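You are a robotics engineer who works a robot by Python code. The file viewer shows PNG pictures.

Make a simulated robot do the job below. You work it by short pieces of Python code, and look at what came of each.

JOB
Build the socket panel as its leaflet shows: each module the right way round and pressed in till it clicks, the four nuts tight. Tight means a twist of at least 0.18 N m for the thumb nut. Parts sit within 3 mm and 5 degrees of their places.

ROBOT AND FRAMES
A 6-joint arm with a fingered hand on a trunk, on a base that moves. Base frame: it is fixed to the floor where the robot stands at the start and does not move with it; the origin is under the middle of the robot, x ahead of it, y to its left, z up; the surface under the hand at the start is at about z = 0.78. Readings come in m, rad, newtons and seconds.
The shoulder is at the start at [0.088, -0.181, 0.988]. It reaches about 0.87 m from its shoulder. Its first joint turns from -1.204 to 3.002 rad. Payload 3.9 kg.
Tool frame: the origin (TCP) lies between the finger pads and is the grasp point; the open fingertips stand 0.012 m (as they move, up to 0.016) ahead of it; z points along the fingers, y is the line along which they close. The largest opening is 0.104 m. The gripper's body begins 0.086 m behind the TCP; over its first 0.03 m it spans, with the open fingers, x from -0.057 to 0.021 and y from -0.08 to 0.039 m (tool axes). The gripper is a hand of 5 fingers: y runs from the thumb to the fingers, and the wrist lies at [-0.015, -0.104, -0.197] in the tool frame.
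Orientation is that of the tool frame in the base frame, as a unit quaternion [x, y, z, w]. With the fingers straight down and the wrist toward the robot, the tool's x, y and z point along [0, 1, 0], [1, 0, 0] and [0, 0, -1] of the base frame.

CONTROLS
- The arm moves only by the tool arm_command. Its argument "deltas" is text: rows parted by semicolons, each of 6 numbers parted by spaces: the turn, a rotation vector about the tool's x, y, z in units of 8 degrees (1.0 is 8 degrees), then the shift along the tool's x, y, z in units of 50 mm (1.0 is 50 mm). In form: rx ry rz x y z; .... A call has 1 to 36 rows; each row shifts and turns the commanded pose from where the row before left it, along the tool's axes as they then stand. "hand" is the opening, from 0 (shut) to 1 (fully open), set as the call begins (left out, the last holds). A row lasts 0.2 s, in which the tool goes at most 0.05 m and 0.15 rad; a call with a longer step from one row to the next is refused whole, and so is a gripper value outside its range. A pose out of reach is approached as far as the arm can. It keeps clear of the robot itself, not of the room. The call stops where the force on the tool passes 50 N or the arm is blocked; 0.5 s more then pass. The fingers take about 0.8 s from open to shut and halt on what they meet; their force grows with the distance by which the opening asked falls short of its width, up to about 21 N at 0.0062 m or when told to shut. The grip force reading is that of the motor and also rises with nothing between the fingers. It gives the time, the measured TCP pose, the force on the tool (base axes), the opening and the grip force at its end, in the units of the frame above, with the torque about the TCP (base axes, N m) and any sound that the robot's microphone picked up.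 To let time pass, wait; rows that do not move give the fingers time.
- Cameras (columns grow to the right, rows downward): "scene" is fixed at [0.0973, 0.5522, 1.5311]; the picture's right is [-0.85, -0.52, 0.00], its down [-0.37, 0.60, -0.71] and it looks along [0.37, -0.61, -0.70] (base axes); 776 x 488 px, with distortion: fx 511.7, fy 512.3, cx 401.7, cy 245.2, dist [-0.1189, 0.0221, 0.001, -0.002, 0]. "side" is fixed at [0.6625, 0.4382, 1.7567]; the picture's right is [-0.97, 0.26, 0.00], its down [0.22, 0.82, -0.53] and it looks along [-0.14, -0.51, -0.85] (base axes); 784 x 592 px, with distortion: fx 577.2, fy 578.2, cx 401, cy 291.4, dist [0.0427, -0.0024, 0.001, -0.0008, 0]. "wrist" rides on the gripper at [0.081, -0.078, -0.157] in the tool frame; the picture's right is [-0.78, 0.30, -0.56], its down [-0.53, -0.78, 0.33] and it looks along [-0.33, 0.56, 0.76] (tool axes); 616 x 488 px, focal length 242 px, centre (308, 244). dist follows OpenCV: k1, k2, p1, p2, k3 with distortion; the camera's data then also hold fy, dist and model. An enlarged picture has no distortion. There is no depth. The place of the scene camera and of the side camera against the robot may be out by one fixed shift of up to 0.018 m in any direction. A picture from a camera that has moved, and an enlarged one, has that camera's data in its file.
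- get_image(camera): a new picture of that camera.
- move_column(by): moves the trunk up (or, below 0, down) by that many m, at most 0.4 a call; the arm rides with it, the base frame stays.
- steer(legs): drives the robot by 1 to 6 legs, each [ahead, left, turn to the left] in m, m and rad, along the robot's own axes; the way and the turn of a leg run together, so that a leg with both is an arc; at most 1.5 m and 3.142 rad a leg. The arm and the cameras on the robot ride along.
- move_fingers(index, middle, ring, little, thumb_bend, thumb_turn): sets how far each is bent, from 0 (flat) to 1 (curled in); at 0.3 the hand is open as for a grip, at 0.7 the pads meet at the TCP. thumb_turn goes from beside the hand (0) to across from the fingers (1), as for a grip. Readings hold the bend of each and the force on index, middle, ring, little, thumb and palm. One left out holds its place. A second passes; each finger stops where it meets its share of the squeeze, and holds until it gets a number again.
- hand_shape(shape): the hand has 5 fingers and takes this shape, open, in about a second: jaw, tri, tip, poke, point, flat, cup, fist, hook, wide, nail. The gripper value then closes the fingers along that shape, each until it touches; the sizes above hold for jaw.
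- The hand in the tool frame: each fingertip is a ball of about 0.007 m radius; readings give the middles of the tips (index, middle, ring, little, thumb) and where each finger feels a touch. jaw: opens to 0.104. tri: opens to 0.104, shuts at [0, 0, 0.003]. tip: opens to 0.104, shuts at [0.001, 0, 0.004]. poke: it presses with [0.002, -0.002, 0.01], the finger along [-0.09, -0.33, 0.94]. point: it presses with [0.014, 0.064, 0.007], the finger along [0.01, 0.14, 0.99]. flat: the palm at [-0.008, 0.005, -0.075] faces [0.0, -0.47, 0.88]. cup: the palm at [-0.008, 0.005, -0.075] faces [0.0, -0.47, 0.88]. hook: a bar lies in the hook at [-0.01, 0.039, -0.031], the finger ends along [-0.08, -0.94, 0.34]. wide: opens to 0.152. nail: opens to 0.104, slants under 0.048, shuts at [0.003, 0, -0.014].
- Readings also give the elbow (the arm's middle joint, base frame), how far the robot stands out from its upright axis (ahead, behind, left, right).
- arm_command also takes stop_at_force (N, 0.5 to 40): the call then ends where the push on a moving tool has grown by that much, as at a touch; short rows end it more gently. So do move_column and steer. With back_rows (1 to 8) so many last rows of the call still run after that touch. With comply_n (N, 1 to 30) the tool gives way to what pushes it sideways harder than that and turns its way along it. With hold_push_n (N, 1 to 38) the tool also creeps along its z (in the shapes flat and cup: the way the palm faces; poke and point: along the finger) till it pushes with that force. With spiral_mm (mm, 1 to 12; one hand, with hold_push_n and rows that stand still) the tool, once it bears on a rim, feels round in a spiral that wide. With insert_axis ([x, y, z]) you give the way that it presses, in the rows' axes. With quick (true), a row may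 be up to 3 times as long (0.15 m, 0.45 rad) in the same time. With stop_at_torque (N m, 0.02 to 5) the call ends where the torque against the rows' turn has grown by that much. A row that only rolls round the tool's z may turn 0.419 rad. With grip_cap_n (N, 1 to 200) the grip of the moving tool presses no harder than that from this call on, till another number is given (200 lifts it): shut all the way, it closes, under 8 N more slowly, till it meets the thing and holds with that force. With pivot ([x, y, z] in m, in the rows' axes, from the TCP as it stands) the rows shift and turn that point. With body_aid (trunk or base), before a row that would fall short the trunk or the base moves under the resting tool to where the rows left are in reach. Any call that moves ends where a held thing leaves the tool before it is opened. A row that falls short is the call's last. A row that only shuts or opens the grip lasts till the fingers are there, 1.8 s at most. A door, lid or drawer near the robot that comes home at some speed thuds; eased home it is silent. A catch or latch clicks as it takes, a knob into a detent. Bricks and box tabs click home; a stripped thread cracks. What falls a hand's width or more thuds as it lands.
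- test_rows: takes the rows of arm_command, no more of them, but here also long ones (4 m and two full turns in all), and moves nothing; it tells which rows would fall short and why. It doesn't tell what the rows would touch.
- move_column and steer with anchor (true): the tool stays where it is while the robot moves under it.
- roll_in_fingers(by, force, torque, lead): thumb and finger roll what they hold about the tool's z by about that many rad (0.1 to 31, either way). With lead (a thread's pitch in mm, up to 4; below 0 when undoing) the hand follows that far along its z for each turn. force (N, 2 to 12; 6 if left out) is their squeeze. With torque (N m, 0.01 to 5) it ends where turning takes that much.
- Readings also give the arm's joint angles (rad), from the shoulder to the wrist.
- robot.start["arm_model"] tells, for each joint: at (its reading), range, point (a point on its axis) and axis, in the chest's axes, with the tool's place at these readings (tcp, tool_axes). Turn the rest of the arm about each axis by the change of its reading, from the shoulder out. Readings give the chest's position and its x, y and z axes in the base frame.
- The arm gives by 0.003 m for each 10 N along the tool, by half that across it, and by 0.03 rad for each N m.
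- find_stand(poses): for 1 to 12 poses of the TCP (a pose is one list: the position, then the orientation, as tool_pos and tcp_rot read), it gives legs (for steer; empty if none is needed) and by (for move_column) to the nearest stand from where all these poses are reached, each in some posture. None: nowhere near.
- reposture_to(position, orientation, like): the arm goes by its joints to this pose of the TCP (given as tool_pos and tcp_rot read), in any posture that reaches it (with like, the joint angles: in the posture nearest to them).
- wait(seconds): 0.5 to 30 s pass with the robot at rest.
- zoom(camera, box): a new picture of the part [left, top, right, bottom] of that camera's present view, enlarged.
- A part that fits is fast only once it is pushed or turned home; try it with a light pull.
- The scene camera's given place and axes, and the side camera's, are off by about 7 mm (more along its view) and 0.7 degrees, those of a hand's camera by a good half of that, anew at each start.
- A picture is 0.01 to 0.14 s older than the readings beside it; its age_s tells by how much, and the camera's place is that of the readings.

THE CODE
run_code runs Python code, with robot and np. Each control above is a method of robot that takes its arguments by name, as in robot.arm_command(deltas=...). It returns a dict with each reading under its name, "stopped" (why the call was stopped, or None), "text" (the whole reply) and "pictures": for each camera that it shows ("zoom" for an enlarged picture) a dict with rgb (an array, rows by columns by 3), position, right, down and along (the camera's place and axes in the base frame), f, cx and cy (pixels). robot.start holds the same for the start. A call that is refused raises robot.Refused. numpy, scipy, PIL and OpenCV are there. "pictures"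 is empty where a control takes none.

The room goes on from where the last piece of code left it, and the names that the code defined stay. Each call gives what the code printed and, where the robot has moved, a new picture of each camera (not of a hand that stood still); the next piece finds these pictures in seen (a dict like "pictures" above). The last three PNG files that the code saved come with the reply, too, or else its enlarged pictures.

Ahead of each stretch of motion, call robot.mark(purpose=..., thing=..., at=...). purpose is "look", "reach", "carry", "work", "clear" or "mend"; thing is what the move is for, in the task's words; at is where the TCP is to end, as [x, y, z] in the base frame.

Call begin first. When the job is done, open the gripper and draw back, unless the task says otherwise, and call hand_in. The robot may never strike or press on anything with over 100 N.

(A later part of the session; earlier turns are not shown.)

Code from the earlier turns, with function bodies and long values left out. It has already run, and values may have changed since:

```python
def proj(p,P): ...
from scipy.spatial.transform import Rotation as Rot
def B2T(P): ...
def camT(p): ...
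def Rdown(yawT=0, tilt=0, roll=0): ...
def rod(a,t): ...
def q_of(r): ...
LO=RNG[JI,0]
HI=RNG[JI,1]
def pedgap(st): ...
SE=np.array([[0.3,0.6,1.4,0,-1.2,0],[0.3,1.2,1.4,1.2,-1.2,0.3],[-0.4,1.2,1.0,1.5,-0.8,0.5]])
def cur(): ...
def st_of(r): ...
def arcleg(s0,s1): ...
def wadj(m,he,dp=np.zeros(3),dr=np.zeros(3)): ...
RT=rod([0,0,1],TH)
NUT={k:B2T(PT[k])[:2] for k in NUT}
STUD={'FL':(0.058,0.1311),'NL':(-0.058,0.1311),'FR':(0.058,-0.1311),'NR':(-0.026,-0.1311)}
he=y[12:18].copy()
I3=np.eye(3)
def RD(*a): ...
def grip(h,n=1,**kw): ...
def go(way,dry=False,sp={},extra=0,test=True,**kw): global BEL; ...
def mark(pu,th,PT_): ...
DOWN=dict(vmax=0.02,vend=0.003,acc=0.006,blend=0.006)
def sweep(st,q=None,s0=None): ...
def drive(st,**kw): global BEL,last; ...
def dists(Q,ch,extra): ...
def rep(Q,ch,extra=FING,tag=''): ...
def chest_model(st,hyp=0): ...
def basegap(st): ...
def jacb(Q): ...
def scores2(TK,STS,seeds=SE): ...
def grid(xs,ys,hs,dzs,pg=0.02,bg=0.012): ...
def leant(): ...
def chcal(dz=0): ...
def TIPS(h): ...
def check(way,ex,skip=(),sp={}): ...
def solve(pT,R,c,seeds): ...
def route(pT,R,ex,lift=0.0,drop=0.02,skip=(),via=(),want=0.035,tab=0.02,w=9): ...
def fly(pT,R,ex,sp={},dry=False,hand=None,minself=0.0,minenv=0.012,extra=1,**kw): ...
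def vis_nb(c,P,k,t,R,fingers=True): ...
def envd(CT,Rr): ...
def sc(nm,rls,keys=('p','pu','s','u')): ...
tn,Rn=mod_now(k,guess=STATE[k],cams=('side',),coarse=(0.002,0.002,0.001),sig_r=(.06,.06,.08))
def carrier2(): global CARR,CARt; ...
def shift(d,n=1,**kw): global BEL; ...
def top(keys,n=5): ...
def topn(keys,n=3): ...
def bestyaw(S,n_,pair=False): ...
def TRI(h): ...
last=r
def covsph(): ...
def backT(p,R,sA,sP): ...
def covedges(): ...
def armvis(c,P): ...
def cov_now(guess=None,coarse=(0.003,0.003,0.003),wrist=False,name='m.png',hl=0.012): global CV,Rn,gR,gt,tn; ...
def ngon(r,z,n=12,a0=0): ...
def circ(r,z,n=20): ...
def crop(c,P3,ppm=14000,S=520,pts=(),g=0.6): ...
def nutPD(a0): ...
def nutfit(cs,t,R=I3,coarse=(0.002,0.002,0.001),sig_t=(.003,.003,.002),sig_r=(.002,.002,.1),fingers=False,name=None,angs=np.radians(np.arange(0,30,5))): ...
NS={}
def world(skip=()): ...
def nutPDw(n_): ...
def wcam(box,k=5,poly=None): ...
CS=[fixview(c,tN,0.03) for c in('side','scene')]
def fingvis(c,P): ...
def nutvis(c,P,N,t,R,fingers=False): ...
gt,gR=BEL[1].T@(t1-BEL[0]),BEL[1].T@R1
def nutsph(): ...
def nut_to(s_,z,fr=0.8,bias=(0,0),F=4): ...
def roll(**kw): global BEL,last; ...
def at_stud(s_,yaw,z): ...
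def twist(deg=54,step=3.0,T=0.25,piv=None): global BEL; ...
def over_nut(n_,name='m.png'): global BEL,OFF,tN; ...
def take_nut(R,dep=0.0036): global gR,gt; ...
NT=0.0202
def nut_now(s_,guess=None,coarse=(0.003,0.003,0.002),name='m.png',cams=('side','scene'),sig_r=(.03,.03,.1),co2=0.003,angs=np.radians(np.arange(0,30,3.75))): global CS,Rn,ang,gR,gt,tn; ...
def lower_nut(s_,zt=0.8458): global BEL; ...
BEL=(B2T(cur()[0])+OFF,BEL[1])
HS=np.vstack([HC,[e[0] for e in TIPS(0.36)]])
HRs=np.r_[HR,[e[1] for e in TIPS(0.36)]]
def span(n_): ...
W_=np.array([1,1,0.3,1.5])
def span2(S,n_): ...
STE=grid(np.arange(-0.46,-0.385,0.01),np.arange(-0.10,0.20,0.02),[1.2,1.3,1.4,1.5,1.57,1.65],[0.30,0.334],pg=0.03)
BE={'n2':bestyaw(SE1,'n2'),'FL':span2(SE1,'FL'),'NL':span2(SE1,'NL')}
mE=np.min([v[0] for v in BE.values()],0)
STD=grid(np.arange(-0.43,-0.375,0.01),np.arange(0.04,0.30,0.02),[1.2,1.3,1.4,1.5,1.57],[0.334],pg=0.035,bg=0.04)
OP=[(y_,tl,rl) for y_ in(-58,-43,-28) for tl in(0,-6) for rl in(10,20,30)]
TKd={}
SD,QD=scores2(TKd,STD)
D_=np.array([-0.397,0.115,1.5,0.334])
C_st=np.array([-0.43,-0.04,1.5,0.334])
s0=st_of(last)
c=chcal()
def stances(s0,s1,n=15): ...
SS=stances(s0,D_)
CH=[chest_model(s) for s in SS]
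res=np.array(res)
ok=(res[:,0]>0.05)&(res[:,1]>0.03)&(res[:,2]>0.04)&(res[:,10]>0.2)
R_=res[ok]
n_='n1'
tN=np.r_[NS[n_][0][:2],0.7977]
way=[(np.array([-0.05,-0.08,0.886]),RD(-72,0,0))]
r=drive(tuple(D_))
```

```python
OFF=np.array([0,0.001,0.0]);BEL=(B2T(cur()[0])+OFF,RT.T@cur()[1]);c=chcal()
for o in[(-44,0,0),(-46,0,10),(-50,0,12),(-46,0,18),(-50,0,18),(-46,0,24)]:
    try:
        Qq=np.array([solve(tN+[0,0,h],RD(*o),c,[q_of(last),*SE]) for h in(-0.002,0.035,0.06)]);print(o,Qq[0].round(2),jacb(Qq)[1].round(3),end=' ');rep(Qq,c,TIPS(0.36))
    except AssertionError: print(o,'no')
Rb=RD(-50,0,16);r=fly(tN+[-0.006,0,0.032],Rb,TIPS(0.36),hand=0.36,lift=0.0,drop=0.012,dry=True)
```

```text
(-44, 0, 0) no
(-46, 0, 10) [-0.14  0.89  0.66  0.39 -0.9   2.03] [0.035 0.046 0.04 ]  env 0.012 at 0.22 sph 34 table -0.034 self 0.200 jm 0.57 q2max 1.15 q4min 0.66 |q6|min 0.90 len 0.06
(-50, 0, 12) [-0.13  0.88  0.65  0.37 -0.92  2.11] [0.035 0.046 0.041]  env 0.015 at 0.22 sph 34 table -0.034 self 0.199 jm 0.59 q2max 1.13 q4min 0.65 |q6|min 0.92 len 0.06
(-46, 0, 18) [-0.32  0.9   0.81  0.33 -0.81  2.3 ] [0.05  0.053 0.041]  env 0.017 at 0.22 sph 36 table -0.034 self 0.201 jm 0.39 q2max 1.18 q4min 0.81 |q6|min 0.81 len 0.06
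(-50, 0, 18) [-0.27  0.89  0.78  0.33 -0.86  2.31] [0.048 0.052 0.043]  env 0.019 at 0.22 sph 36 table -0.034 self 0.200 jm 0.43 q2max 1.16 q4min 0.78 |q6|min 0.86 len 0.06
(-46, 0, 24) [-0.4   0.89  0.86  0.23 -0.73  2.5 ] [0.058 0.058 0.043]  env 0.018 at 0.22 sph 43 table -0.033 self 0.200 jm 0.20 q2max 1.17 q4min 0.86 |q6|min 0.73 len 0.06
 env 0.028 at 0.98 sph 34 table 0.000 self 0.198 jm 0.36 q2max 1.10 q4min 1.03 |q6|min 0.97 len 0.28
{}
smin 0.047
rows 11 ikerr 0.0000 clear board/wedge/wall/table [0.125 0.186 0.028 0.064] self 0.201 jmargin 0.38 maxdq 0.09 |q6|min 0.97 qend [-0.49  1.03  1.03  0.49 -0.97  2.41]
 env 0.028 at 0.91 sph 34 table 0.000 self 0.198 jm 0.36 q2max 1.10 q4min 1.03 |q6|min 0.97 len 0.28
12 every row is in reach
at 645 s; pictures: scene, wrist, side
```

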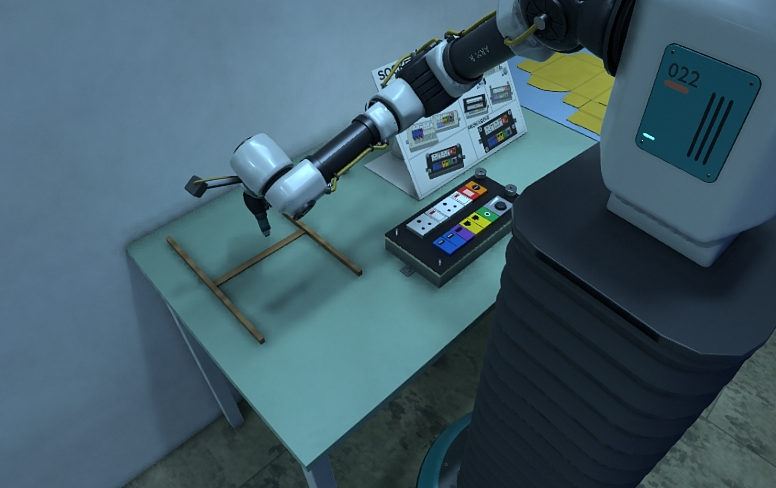

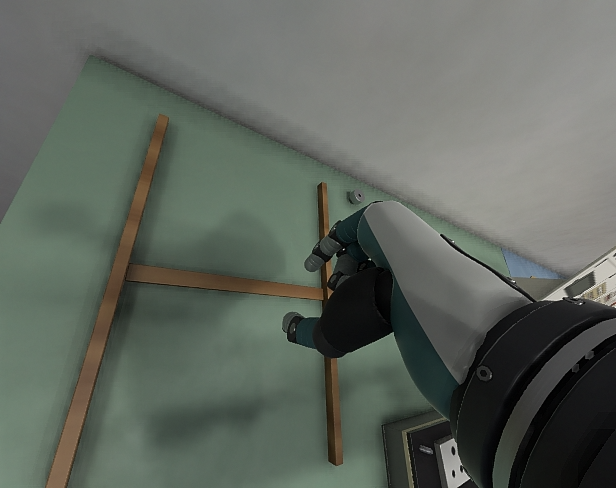

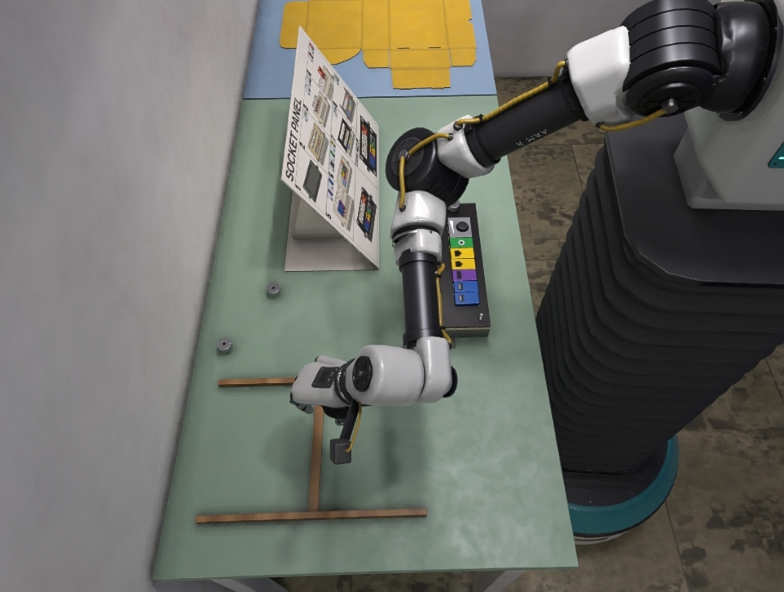

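```python
r=fly(tN+[-0.006,0,0.032],Rb,TIPS(0.36),hand=0.36,lift=0.0,drop=0.012);assert r['stopped'] is None
def over_nut(n_,name='m.png'):
    global OFF,BEL,tN
    tN=np.r_[NS[n_][0][:2],0.7977];w0=camT(wadj(robot.get_image(camera='wrist')['pictures']['wrist'],he));u=proj(w0,tN-[0,0,0.005]);cw=wcam([u[0]-60,u[1]-48,u[0]+60,u[1]+48])
    t1=nutfit([cw],tN-[0,0.001,0],sig_t=(.003,.003,.0001),name=name,angs=np.radians([NS[n_][2]]),coarse=(0.005,0.005,0))[0];OFF=tN-t1;BEL=(B2T(cur()[0])+OFF,RT.T@cur()[1]);print('OFF',(OFF*1000).round(1),'nut - tool mm',((tN-BEL[0])*1000).round(1))
over_nut(n_)
```

```text
env 0.028 at 0.98 sph 34 table 0.000 self 0.198 jm 0.36 q2max 1.10 q4min 1.03 |q6|min 0.97 len 0.28
{}
smin 0.047
rows 11 ikerr 0.0000 clear board/wedge/wall/table [0.125 0.186 0.028 0.064] self 0.201 jmargin 0.38 maxdq 0.09 |q6|min 0.97 qend [-0.49  1.03  1.03  0.49 -0.97  2.41]
 env 0.028 at 0.91 sph 34 table 0.000 self 0.198 jm 0.36 q2max 1.10 q4min 1.03 |q6|min 0.97 len 0.28
t 648.2 stop None T [0.4092 0.1572 0.8308] F [-0.5, 0.5, -0.7] M [-0.01, 0.02, 0.02] w 0.0395 ff [0.0, 0.0, 0.0, 0.0, 0.0, 0.1]
   stops so far : 2
   read-bel mm [ 1.1 -0.8  1.1] deg [-0.23  0.09 -0.19] q [-0.5   1.03  1.04  0.5  -0.98  2.42]
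['stops so far: 2']
nut [413.89 160.56 797.71] axis tilt deg [ 0.01 -0.01] corner at 0.2 deg score [0.055]
OFF [ 0.2 -1.5 -0. ] nut - tool mm [  4.7   3.4 -33.1]
at 648 s; pictures: scene, wrist, side, m.png
```

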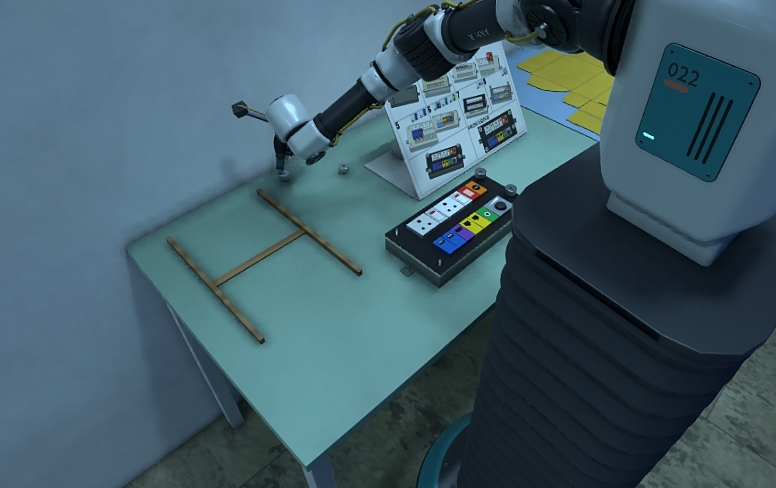

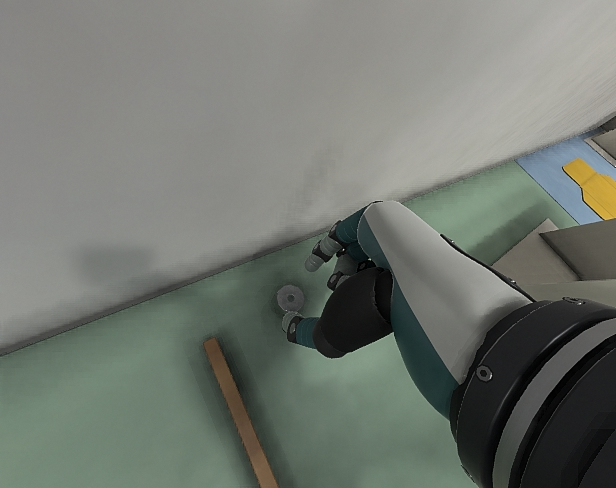

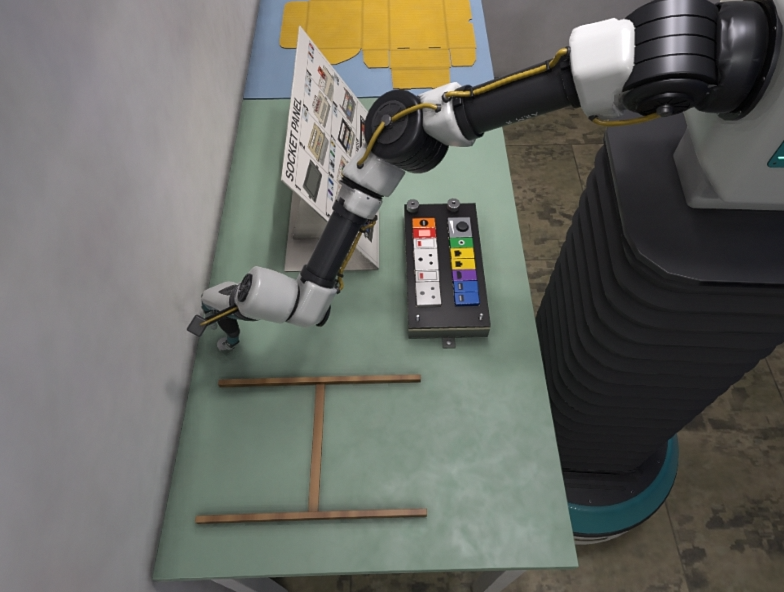

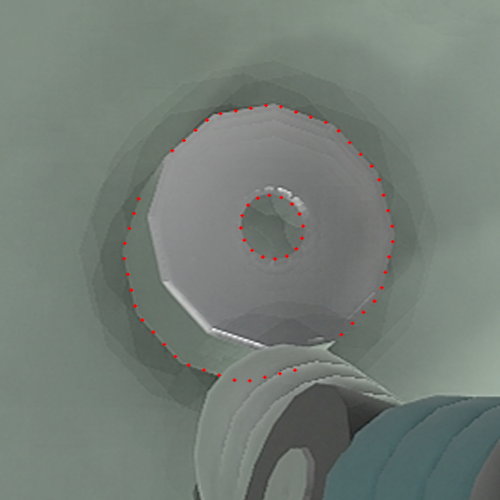

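```python
def take_nut(R,dep=0.0036,**kw):
    global gt,gR
    p=tN+[0,0,-dep]-R@[0.001,0.0005,0.0036];r=go([(p+[0,0,0.014],R),(p,R)],sp=DOWN,**kw);assert r['stopped'] is None;grip(0.0,n=2);assert min(last['finger forces'][0],last['finger forces'][4])>3
    gt,gR=BEL[1].T@(tN-BEL[0])+[0.0015,0.0004,0],BEL[1].T@I3
take_nut(Rb,dep=0.004);print(gt)
s0=st_of(last);TK={}
for s_ in('FL','NL'):
    for y_ in range(-45,61,15):
        for rl in(0,16): TK[(s_,y_,rl)]=((*STUD[s_],0.85),Rdown(y_,0,rl))
for y_ in(-45,-30,-15): TK[('n2',y_,0)]=((*NUT['n2'],0.798),Rdown(y_,0,0))
for st in(C_st,np.array([-0.435,-0.02,1.5,0.334]),np.array([-0.44,0.0,1.42,0.334])):
    S_,Q_=scores2(TK,np.array([st]));print(st)
    for s_ in('FL','NL','n2'):
        for rl in(0,16): print('  ',s_,rl,{q[1]:float(v[0].round(3)) for q,v in S_.items() if q[0]==s_ and q[2]==rl})
```

```text
rows 4 ikerr 0.0000 clear board/wedge/wall/table [0.127 0.188 0.024 0.031] self 0.198 jmargin 0.67 maxdq 0.08 |q6|min 0.88 qend [-0.21  0.88  0.73  0.34 -0.88  2.24]
t 649.3 stop None T [0.4116 0.1602 0.7978] F [0.0, 0.7, 0.0] M [-0.01, -0.01, 0.0] w 0.0395 ff [0.1, 0.1, 0.1, 0.1, 0.0, 0.0]
   stops so far : 2
   read-bel mm [-0.4  0.6  0.9] deg [ 0.18 -0.12  0.34]
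t 651.2 stop None T [0.4118 0.1603 0.7979] F [-0.1, 0.1, -0.2] M [0.0, 0.0, -0.02] w 0.0216 ff [7.5, 0.1, 0.1, 0.0, 7.6, 0.0]
   mean force : [-0.02, -0.02, -0.05]
   touch : [[-0.0007, 0.0128, 0.0026], None, None, None, [-0.0017, -0.0127, 0.0021]]
   stops so far : 2
   tips [[0.001, 0.0171, 0.0046], [-0.0097, -0.0026, -0.0561], [0.0018, -0.017, 0.0033]] gripF 9.4
[ 0.0036  0.0009 -0.0002]
[-0.43  -0.04   1.5    0.334]
   FL 0 {-45: -0.001, -30: 0.02, -15: 0.046, 0: 0.053, 15: 0.046, 30: 0.026, 45: -0.006, 60: -1.0}
   FL 16 {-45: 0.027, -30: 0.056, -15: 0.058, 0: 0.037, 15: 0.013, 30: -1.0, 45: -1.0, 60: -1.0}
   NL 0 {-45: -1.0, -30: 0.009, -15: 0.02, 0: 0.027, 15: 0.046, 30: 0.046, 45: 0.041, 60: 0.027}
   NL 16 {-45: -0.007, -30: -0.005, -15: 0.01, 0: 0.044, 15: 0.041, 30: 0.026, 45: 0.013, 60: -0.001}
   n2 0 {-45: 0.028, -30: 0.041, -15: 0.014}
   n2 16 {}
[-0.435 -0.02   1.5    0.334]
   FL 0 {-45: 0.004, -30: 0.025, -15: 0.05, 0: 0.046, 15: 0.032, 30: 0.004, 45: -1.0, 60: -1.0}
   FL 16 {-45: 0.03, -30: 0.058, -15: 0.046, 0: 0.022, 15: -0.005, 30: -1.0, 45: -1.0, 60: -1.0}
   NL 0 {-45: -1.0, -30: 0.01, -15: 0.032, 0: 0.04, 15: 0.047, 30: 0.043, 45: 0.028, 60: 0.013}
   NL 16 {-45: 0.002, -30: 0.005, -15: 0.024, 0: 0.046, 15: 0.029, 30: 0.014, 45: -0.001, 60: -1.0}
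   n2 0 {-45: 0.028, -30: 0.041, -15: 0.014}
   n2 16 {}
[-0.44   0.     1.42   0.334]
   FL 0 {-45: 0.005, -30: 0.027, -15: 0.054, 0: 0.051, 15: 0.042, 30: 0.018, 45: -1.0, 60: -1.0}
   FL 16 {-45: 0.035, -30: 0.062, -15: 0.053, 0: 0.03, 15: 0.005, 30: -1.0, 45: -1.0, 60: -1.0}
   NL 0 {-45: -1.0, -30: 0.018, -15: 0.02, 0: 0.031, 15: 0.047, 30: 0.044, 45: 0.031, 60: 0.017}
   NL 16 {-45: -0.009, -30: -0.003, -15: 0.019, 0: 0.047, 15: 0.031, 30: 0.017, 45: 0.003, 60: -1.0}
   n2 0 {-45: 0.024, -30: 0.039, -15: 0.014}
   n2 16 {}
at 651 s; pictures: scene, wrist, side
```

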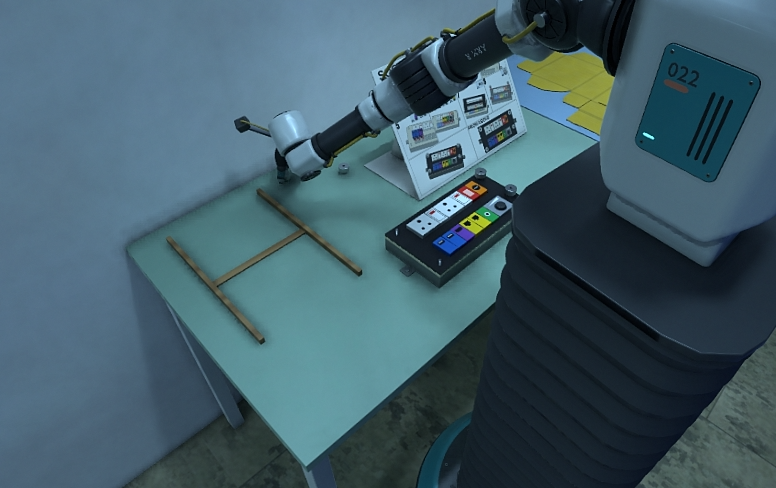

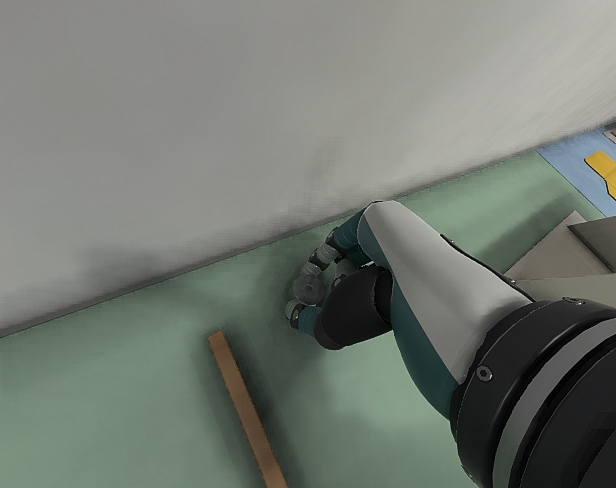

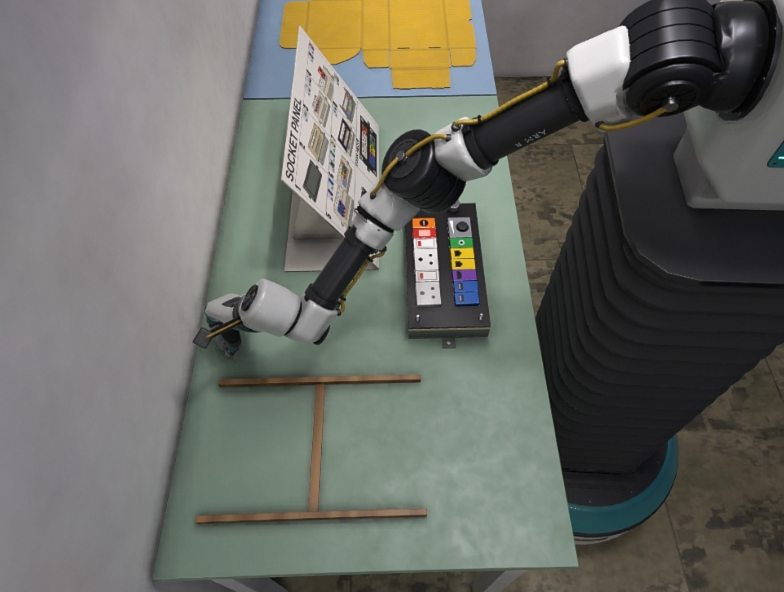

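```python
s_='FL';C_st=np.array([-0.432,-0.035,1.502,0.334]);Rs=RD(-15,0,16)
pC=np.array([*STUD[s_],0.870])-Rs@gt;pD,RDd=backT(pC,Rs,C_st,s0);print(pD)
way=[(BEL[0]+[-0.004,0,0.02],BEL[1]),(BEL[0]+[-0.035,0.012,0.055],BEL[1]),(pD,RDd)]
Q=check(way,TIPS(0.25)+nutsph());go(way,dry=True);sweep(C_st,q=Q[-1])
```

```text
[0.1003 0.2754 0.8688]
 env 0.024 at 0.00 sph 34 table -0.037 self 0.200 jm 0.00 q2max 1.71 q4min 0.79 |q6|min 0.89 len 0.44
{}
smin 0.002 det 1.21
rows 12 ikerr 0.0659 clear board/wedge/wall/table [0.128 0.188 0.028 0.046] self 0.155 jmargin 0.00 maxdq 0.36 |q6|min 0.93 qend [-0.77  0.72  2.07 -0.16 -1.42  2.38]
12 would fall short: row 5, 6, 7 (row 5: joint 6 at its end (1 is at the shoulder); short by 0.032 m and 0.07 rad; another posture of the arm reaches the last pose; with body_aid the robot looks for a place from which the rows are in reach)
sweep min [0.201 0.273 0.289 0.171 0.037 0.136] tcp path [[0.104, 0.367, 0.934], [0.089, 0.318, 0.934], [0.075, 0.269, 0.934], [0.06, 0.219, 0.934]]
at 651 s; pictures: scene, wrist, side
```

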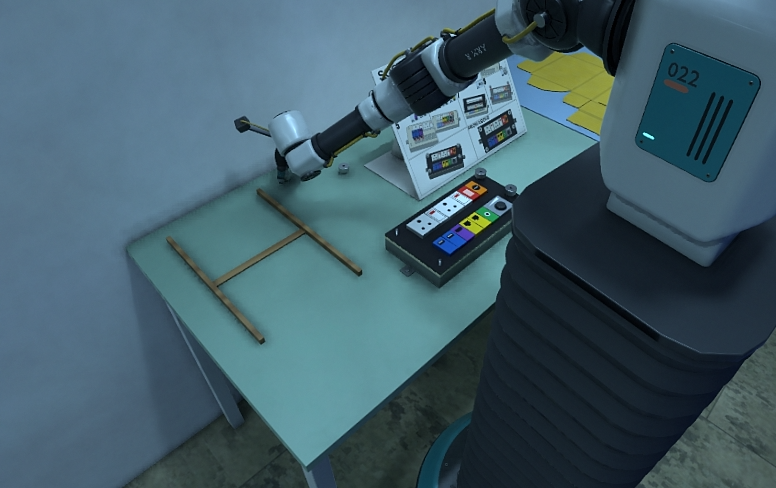

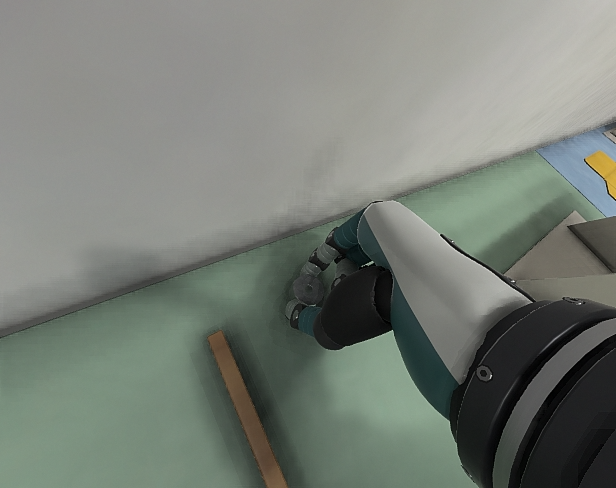

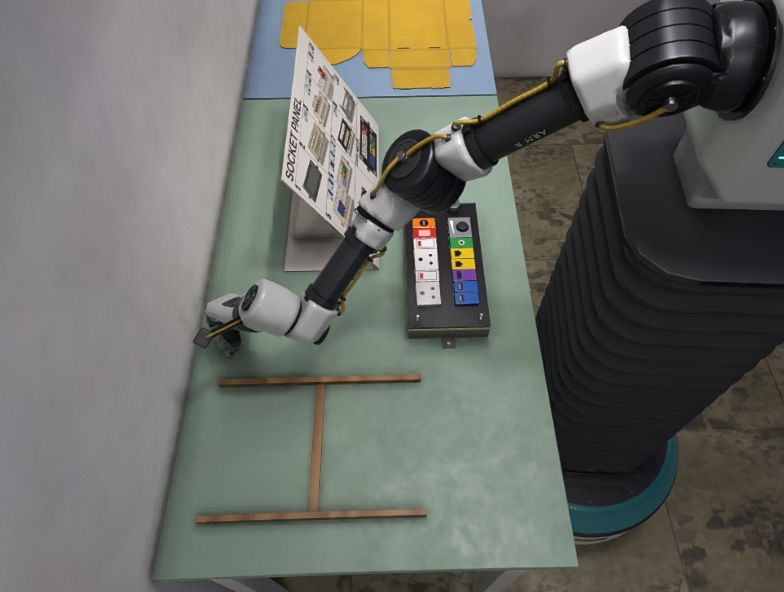

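```python
r=fly(pD,RDd,TIPS(0.25)+nutsph(),lift=0.035,drop=0.0,dry=True);Q,c=route(pD,RDd,TIPS(0.25)+nutsph(),lift=0.035,drop=0.0);print(dists(Q,c,nutsph())[3][::4].round(3));sweep(C_st,q=Q[-1])
```

```text
env 0.023 at 0.07 sph 34 table -0.037 self 0.153 jm 0.38 q2max 1.07 q4min 0.79 |q6|min 0.89 len 0.38
{}
smin 0.047
rows 14 ikerr 0.0000 clear board/wedge/wall/table [0.124 0.185 0.023 0.044] self 0.153 jmargin 0.38 maxdq 0.15 |q6|min 0.94 qend [-0.77  0.72  2.09 -0.16 -1.43  2.38]
 env 0.022 at 0.11 sph 34 table -0.037 self 0.153 jm 0.38 q2max 1.07 q4min 0.79 |q6|min 0.89 len 0.38
15 every row is in reach
 env 0.023 at 0.07 sph 34 table -0.037 self 0.153 jm 0.38 q2max 1.07 q4min 0.79 |q6|min 0.89 len 0.38
{}
smin 0.047
[[0.412 0.158 0.797]
 [0.413 0.158 0.805]
 [0.413 0.158 0.813]
 [0.413 0.158 0.821]
 [0.412 0.158 0.829]
 [0.41  0.16  0.836]
 [0.406 0.164 0.842]
 [0.4   0.168 0.847]
 [0.394 0.171 0.852]
 [0.387 0.175 0.855]
 [0.38  0.179 0.858]
 [0.372 0.183 0.859]
 [0.364 0.187 0.86 ]
 [0.355 0.191 0.86 ]
 [0.347 0.194 0.86 ]
 [0.338 0.198 0.86 ]
 [0.329 0.201 0.86 ]
 [0.32  0.205 0.86 ]
 [0.311 0.208 0.859]
 [0.302 0.212 0.859]
 [0.293 0.215 0.859]
 [0.284 0.218 0.859]
 [0.275 0.222 0.858]
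 [0.265 0.225 0.858]
 [0.256 0.228 0.858]
 [0.246 0.231 0.858]
 [0.237 0.235 0.858]
 [0.227 0.238 0.859]
 [0.218 0.241 0.859]
 [0.208 0.244 0.859]
 [0.199 0.247 0.86 ]
 [0.189 0.25  0.86 ]
 [0.179 0.253 0.861]
 [0.169 0.256 0.861]
 [0.16  0.259 0.862]
 [0.15  0.262 0.863]
 [0.14  0.264 0.864]
 [0.13  0.267 0.865]
 [0.12  0.27  0.866]
 [0.11  0.273 0.867]
 [0.1   0.275 0.869]]
sweep min [0.12  0.183 0.321 0.107 0.037 0.136] tcp path [[0.1, 0.281, 0.873], [0.085, 0.232, 0.873], [0.07, 0.182, 0.873], [0.056, 0.133, 0.873]]
at 651 s; pictures: scene, wrist, side
```

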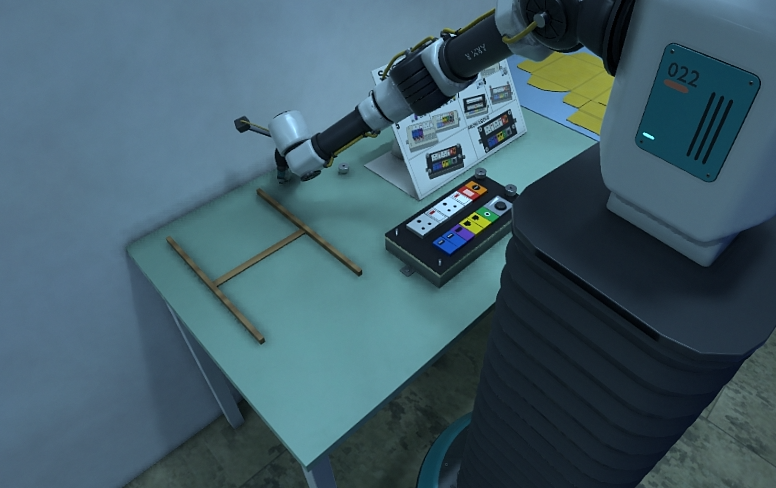

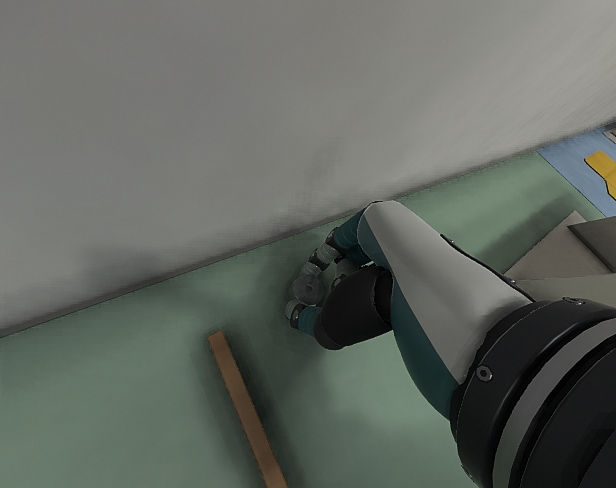

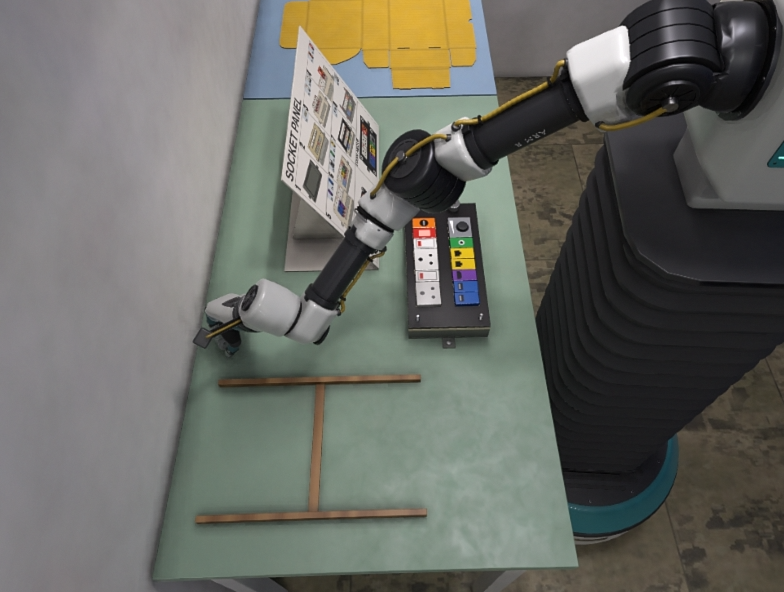

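```python
mark('carry','thumb nut',[*STUD[s_],0.847])
r=fly(pD,RDd,TIPS(0.25)+nutsph(),lift=0.035,drop=0.0);assert r['stopped'] is None and last['finger forces'][0]>3
r=drive(tuple(C_st));leant();assert r['stopped'] is None
nut_now(s_,co2=0.005)
```

```text
env 0.023 at 0.07 sph 34 table -0.037 self 0.153 jm 0.38 q2max 1.07 q4min 0.79 |q6|min 0.89 len 0.38
{}
smin 0.047
rows 14 ikerr 0.0000 clear board/wedge/wall/table [0.124 0.185 0.023 0.044] self 0.153 jmargin 0.38 maxdq 0.15 |q6|min 0.94 qend [-0.77  0.72  2.09 -0.16 -1.43  2.38]
 env 0.022 at 0.11 sph 34 table -0.037 self 0.153 jm 0.38 q2max 1.07 q4min 0.79 |q6|min 0.89 len 0.38
t 655.3 stop None T [0.0975 0.2761 0.8686] F [-0.4, 0.2, -1.7] M [-0.01, 0.0, 0.0] w 0.0175 ff [7.7, 0.0, 0.0, 0.1, 7.4, 0.0]
   touch : [[-0.0006, 0.0103, 0.0036], None, None, None, [-0.0014, -0.0092, 0.0015]]
   stops so far : 2
   read-bel mm [-2.7 -0.8 -0.2] deg [0.26 0.04 0.18] q [-0.77  0.71  2.08 -0.17 -1.42  2.38]
['stops so far: 2']
sweep min [0.12  0.182 0.323 0.105 0.037 0.136] tcp path [[0.098, 0.28, 0.871], [0.084, 0.231, 0.871], [0.069, 0.182, 0.871], [0.054, 0.132, 0.871]]
t 657.4 stop None T [0.0543 0.1308 0.8688] F [-1.0, 0.0, -0.5] M [0.0, -0.01, -0.01] w 0.0175 ff [7.7, 0.0, 0.1, 0.1, 7.4, 0.0]
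stance [-0.4351 -0.0349  1.4989  0.334 ]
['stops so far: 2']
efit shift mm [ 0.28 -0.29 -1.17] turn deg [-0.11 -0.02  0.03] n [787] of [836] med res mm 0.169
tool [0.0555 0.1306 0.8686] off mm [ 1.2 -0.1 -0.2] rot vs down [ 16.25  -1.95 -14.56] roff [-0.08  0.03  0.03]
nut [ 55.49 130.13 867.68] axis tilt deg [-0.38 -3.06] corner at 28.6 deg score [0.089 0.089 0.086]
top off stud mm [-2.51 -0.97] bottom [-2.38  0.11 13.81] gap to cover 25.81 tool off stud [-2.51 -0.46] gt [-0.7  0.1  0.7]
at 657 s; pictures: scene, wrist, side, m.png
```

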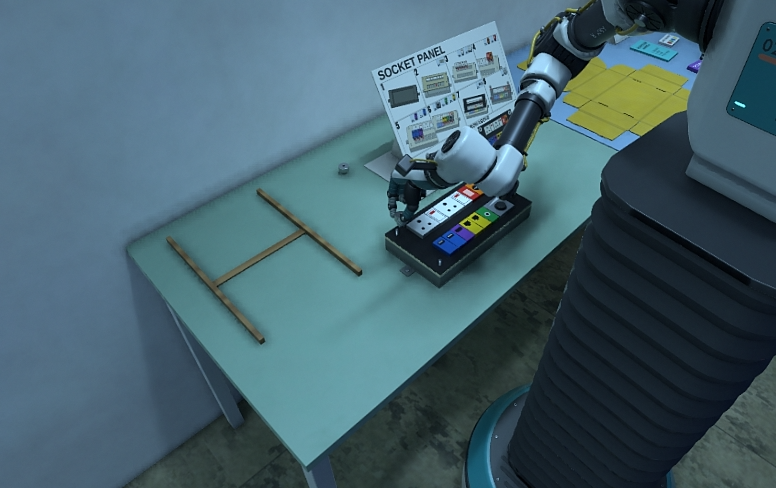

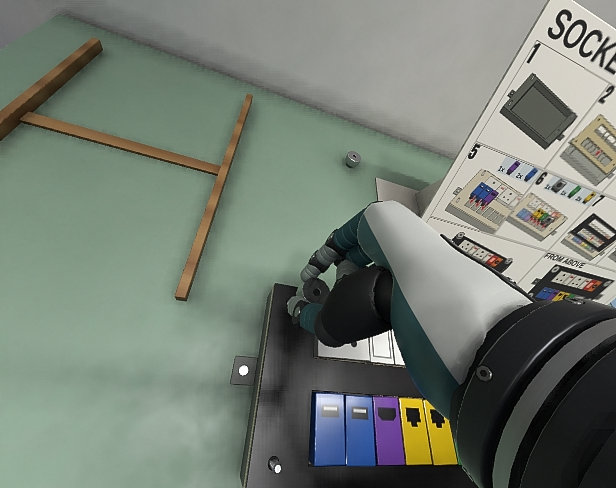

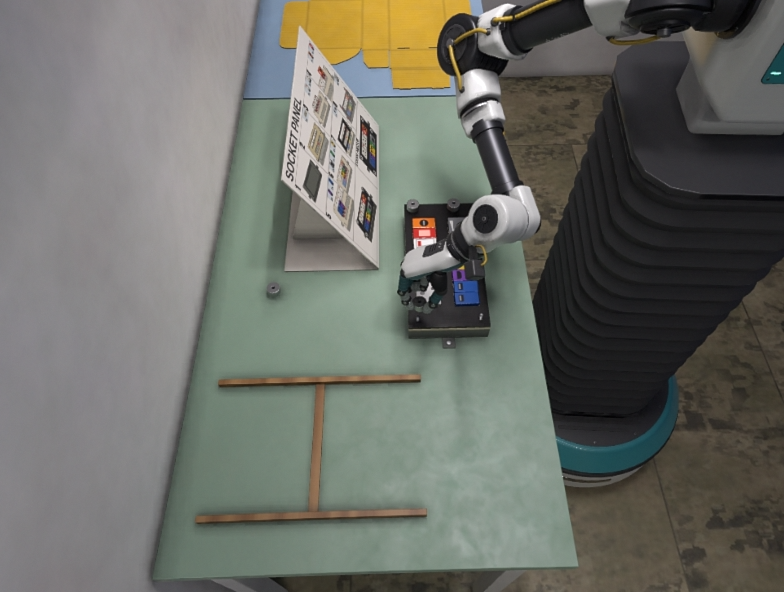

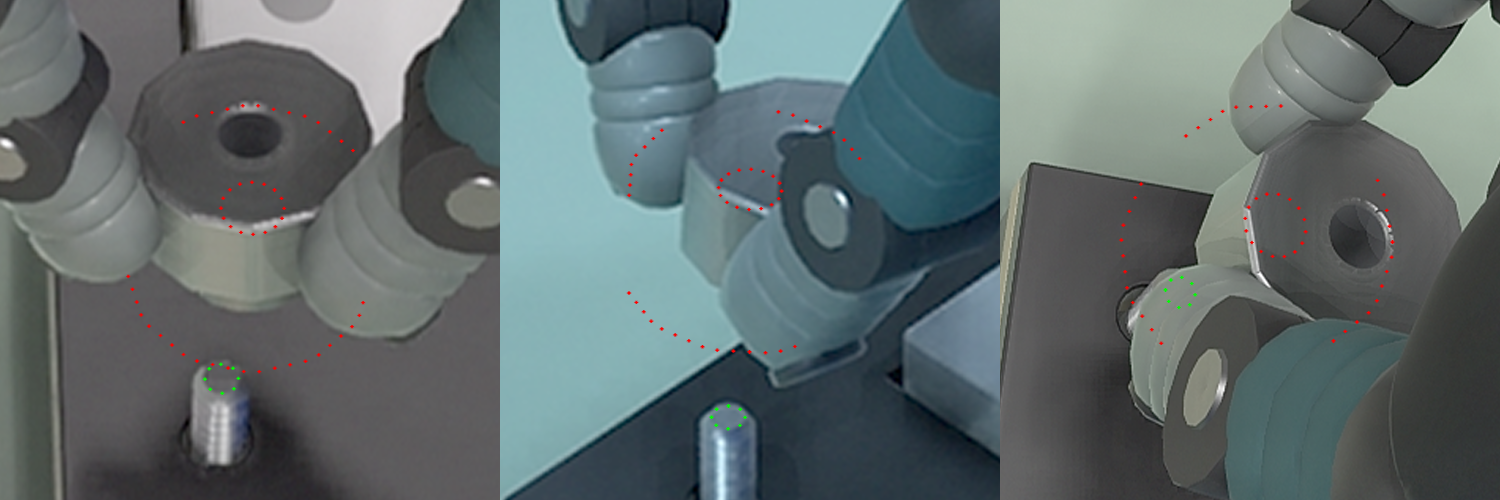

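```python
g=np.array([0.0548,0.1222,0.8685])
for it in range(2):
    tn,Rn,ang=nutfit(CS,g,R=I3 if it==0 else Rn,coarse=(0.003,0.003,0.003) if it==0 else (0.0005,)*3,sig_r=(.1,.1,.1),fingers=True,name='m.png',angs=np.radians(np.arange(0,30,3.75)));g=tn
gt,gR=BEL[1].T@(tn-BEL[0]),BEL[1].T@Rn;print(gt,last['fingertips'],last['touch'])
```

```text
nut [ 55.59 121.43 868.08] axis tilt deg [ 2.15 -8.4 ] corner at 26.7 deg score [0.174 0.174 0.173]
nut [ 55.56 121.4  868.08] axis tilt deg [ 1.92 -8.88] corner at 10.0 deg score [0.176 0.174 0.173]
[-0.0087  0.0024 -0.002 ] [[-0.0002, 0.0149, 0.0039], [-0.0071, -0.0027, -0.0597], [-0.0249, -0.0034, -0.0656], [-0.0371, -0.005, -0.0712], [0.0001, -0.0137, 0.0019]] [[-0.0011, 0.0115, 0.0036], None, None, None, [-0.0017, -0.0088, 0.0025]]
at 657 s; pictures: m.png
```

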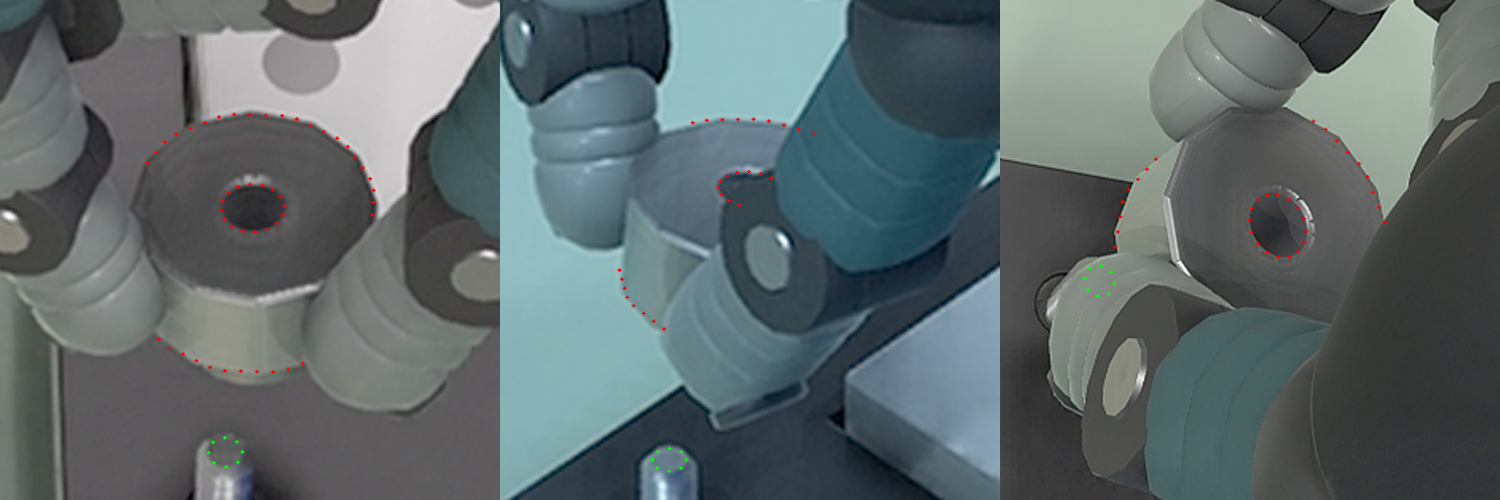

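```python
def nut_to(s_,z,fr=0.8,bias=(0,0),F=4,sp=dict(vmax=0.003,wmax=0.02,vend=0.0015,acc=0.003,blend=0)):
    a=Rn[:,2];w=np.cross(a,[0,0,1.])*fr;dR=Rot.from_rotvec(w).as_matrix();bt=tn-NT*a;tg=np.array([STUD[s_][0]+bias[0],STUD[s_][1]+bias[1],z])
    return go([(tg+dR@(BEL[0]-bt),dR@BEL[1])],sp=sp,stop_at_force=F,extra=1)
r=nut_to(s_,0.8368,fr=0.95,bias=(-0.0002,0.0),sp=dict(vmax=0.005,wmax=0.04,vend=0.002,acc=0.004,blend=0),F=6);leant()
nut_now(s_,sig_r=(.06,.06,.1))
```

```text
rows 5 ikerr 0.0000 clear board/wedge/wall/table [0.118 0.181 0.364 0.096] self 0.145 jmargin 0.43 maxdq 0.06 |q6|min 1.44 qend [-0.57  0.57  1.97 -0.22 -1.54  2.11]
t 659.0 stop None T [0.0567 0.1403 0.8558] F [0.2, -0.5, -0.9] M [0.04, -0.02, 0.02] w 0.0175 ff [7.6, 0.0, 0.0, 0.0, 7.3, 0.0]
   touch : [[-0.002, 0.0113, 0.0032], None, None, None, [-0.0014, -0.009, 0.0018]]
   stops so far : 2
   read-bel mm [ 0.1  0.  -0.6] deg [-0.14  0.04  0.04]
['stops so far: 2']
efit shift mm [0.45 0.15 0.4 ] turn deg [-0.02  0.01 -0.04] n [856] of [906] med res mm 0.165
tool [0.057  0.1413 0.8565] off mm [0.4 1.  0.7] rot vs down [  8.02  -4.92 -13.97] roff [ 0.05 -0.15  0.06]
nut [ 57.22 131.95 857.5 ] axis tilt deg [-0.09 -0.35] corner at 29.7 deg score [0.167 0.166 0.166]
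top off stud mm [-0.78  0.85] bottom [-0.75  0.97  3.6 ] gap to cover 15.60 tool off stud [-0.97 10.2 ] gt [-8.8  2.6 -2.2]
at 659 s; pictures: scene, wrist, side, m.png
```

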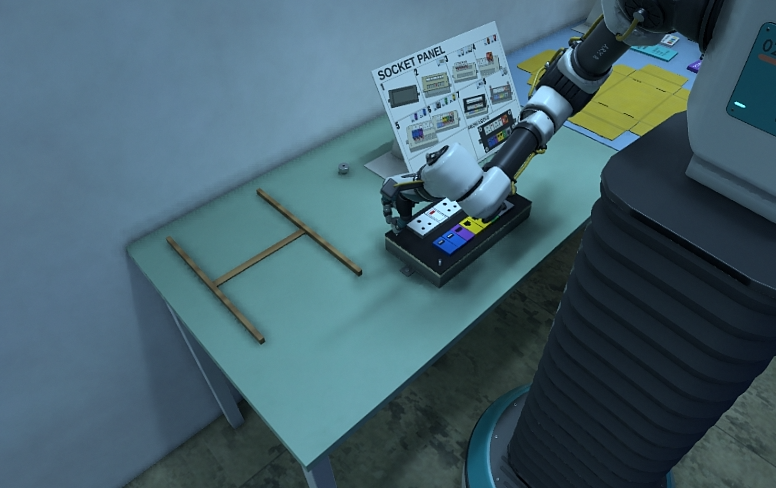

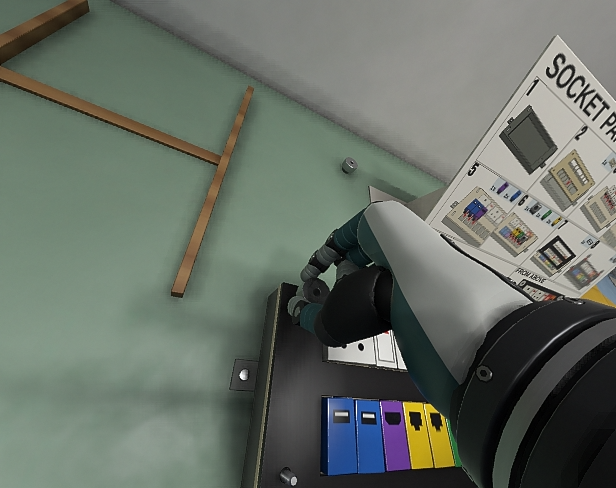

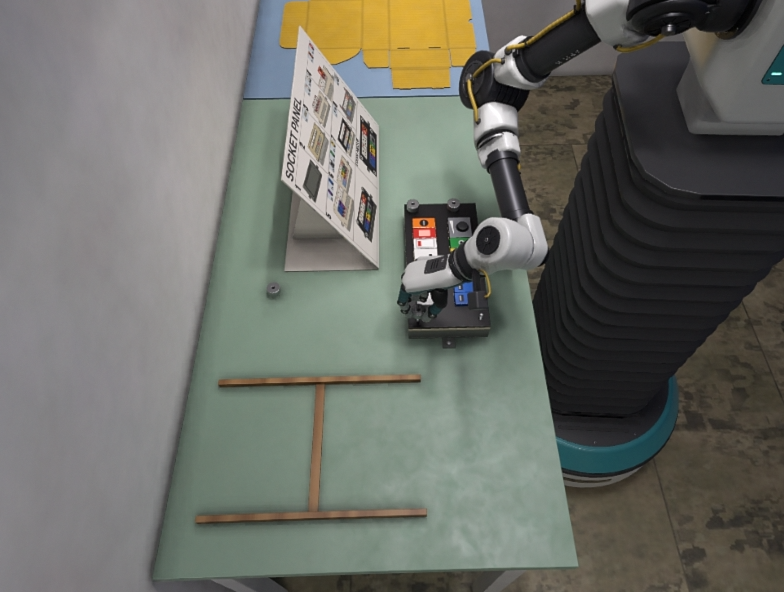

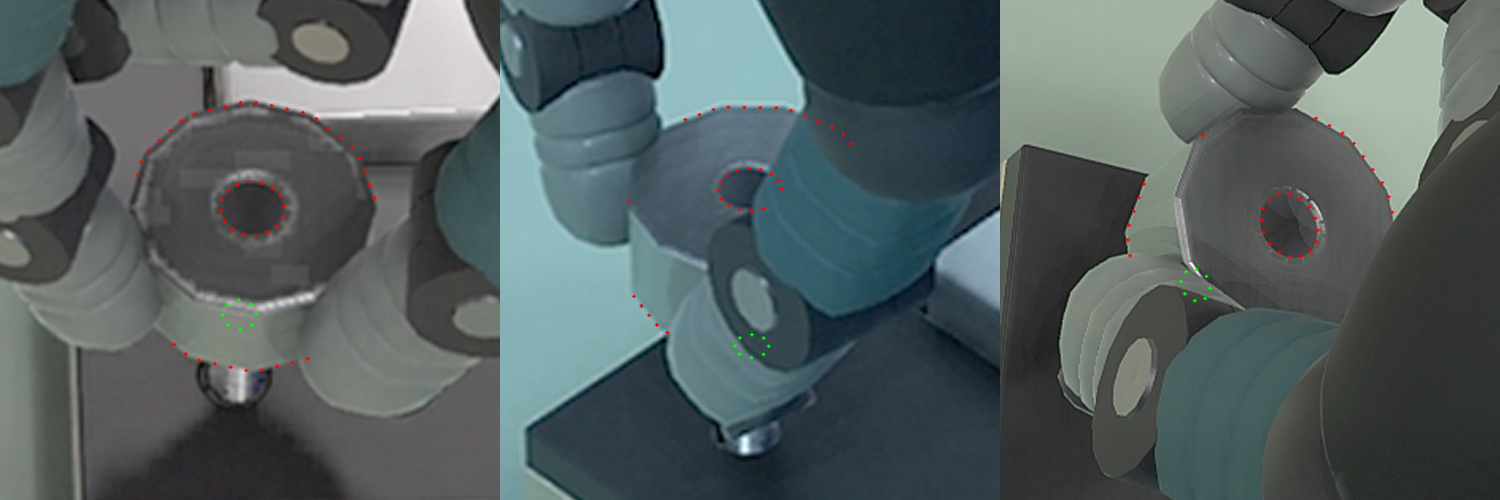

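```python
lower_nut(s_,zt=0.8462)
```

```text
t 661.5 stop stopped in row 10: the force on the tool changed by as much as was asked; the commanded pose now lies on the row's line, as far along as the tool got T [0.0578 0.14   0.8454] F [0.6, 0.2, -0.5] M [0.02, -0.01, 0.02] w 0.0154 ff [9.3, 0.1, 0.1, 0.1, 7.4, 0.1]
   touch : [[-0.0007, 0.0108, 0.0035], None, None, None, [-0.0019, -0.0084, 0.0034]]
   stops so far : 2
   stopped in row 10 : the force on the tool changed by as much as was asked; the commanded pose now lies on the row's line, as far along as the tool got
['stops so far: 2', "stopped in row 10: the force on the tool changed by as much as was asked; the commanded pose now lies on the row's line, as far along as the tool got"]
efit shift mm [ 0.61 -0.95 -1.63] turn deg [-0.15  0.15 -0.01] n [761] of [816] med res mm 0.157
tool [0.058  0.1409 0.8463] off mm [0.3 0.8 0.9] rot vs down [  8.2   -4.94 -14.05] roff [ 0.15 -0.27 -0.02]
nut [ 58.07 131.5  846.4 ] axis tilt deg [ 0.39 -1.48] corner at 28.3 deg score [0.166 0.165 0.165]
top off stud mm [0.07 0.4 ] bottom [-0.07  0.92 -7.49] gap to cover 4.51 tool off stud [0.04 9.79] gt [-9.   2.4 -1.4]
at 662 s; pictures: scene, wrist, side, m.png
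```

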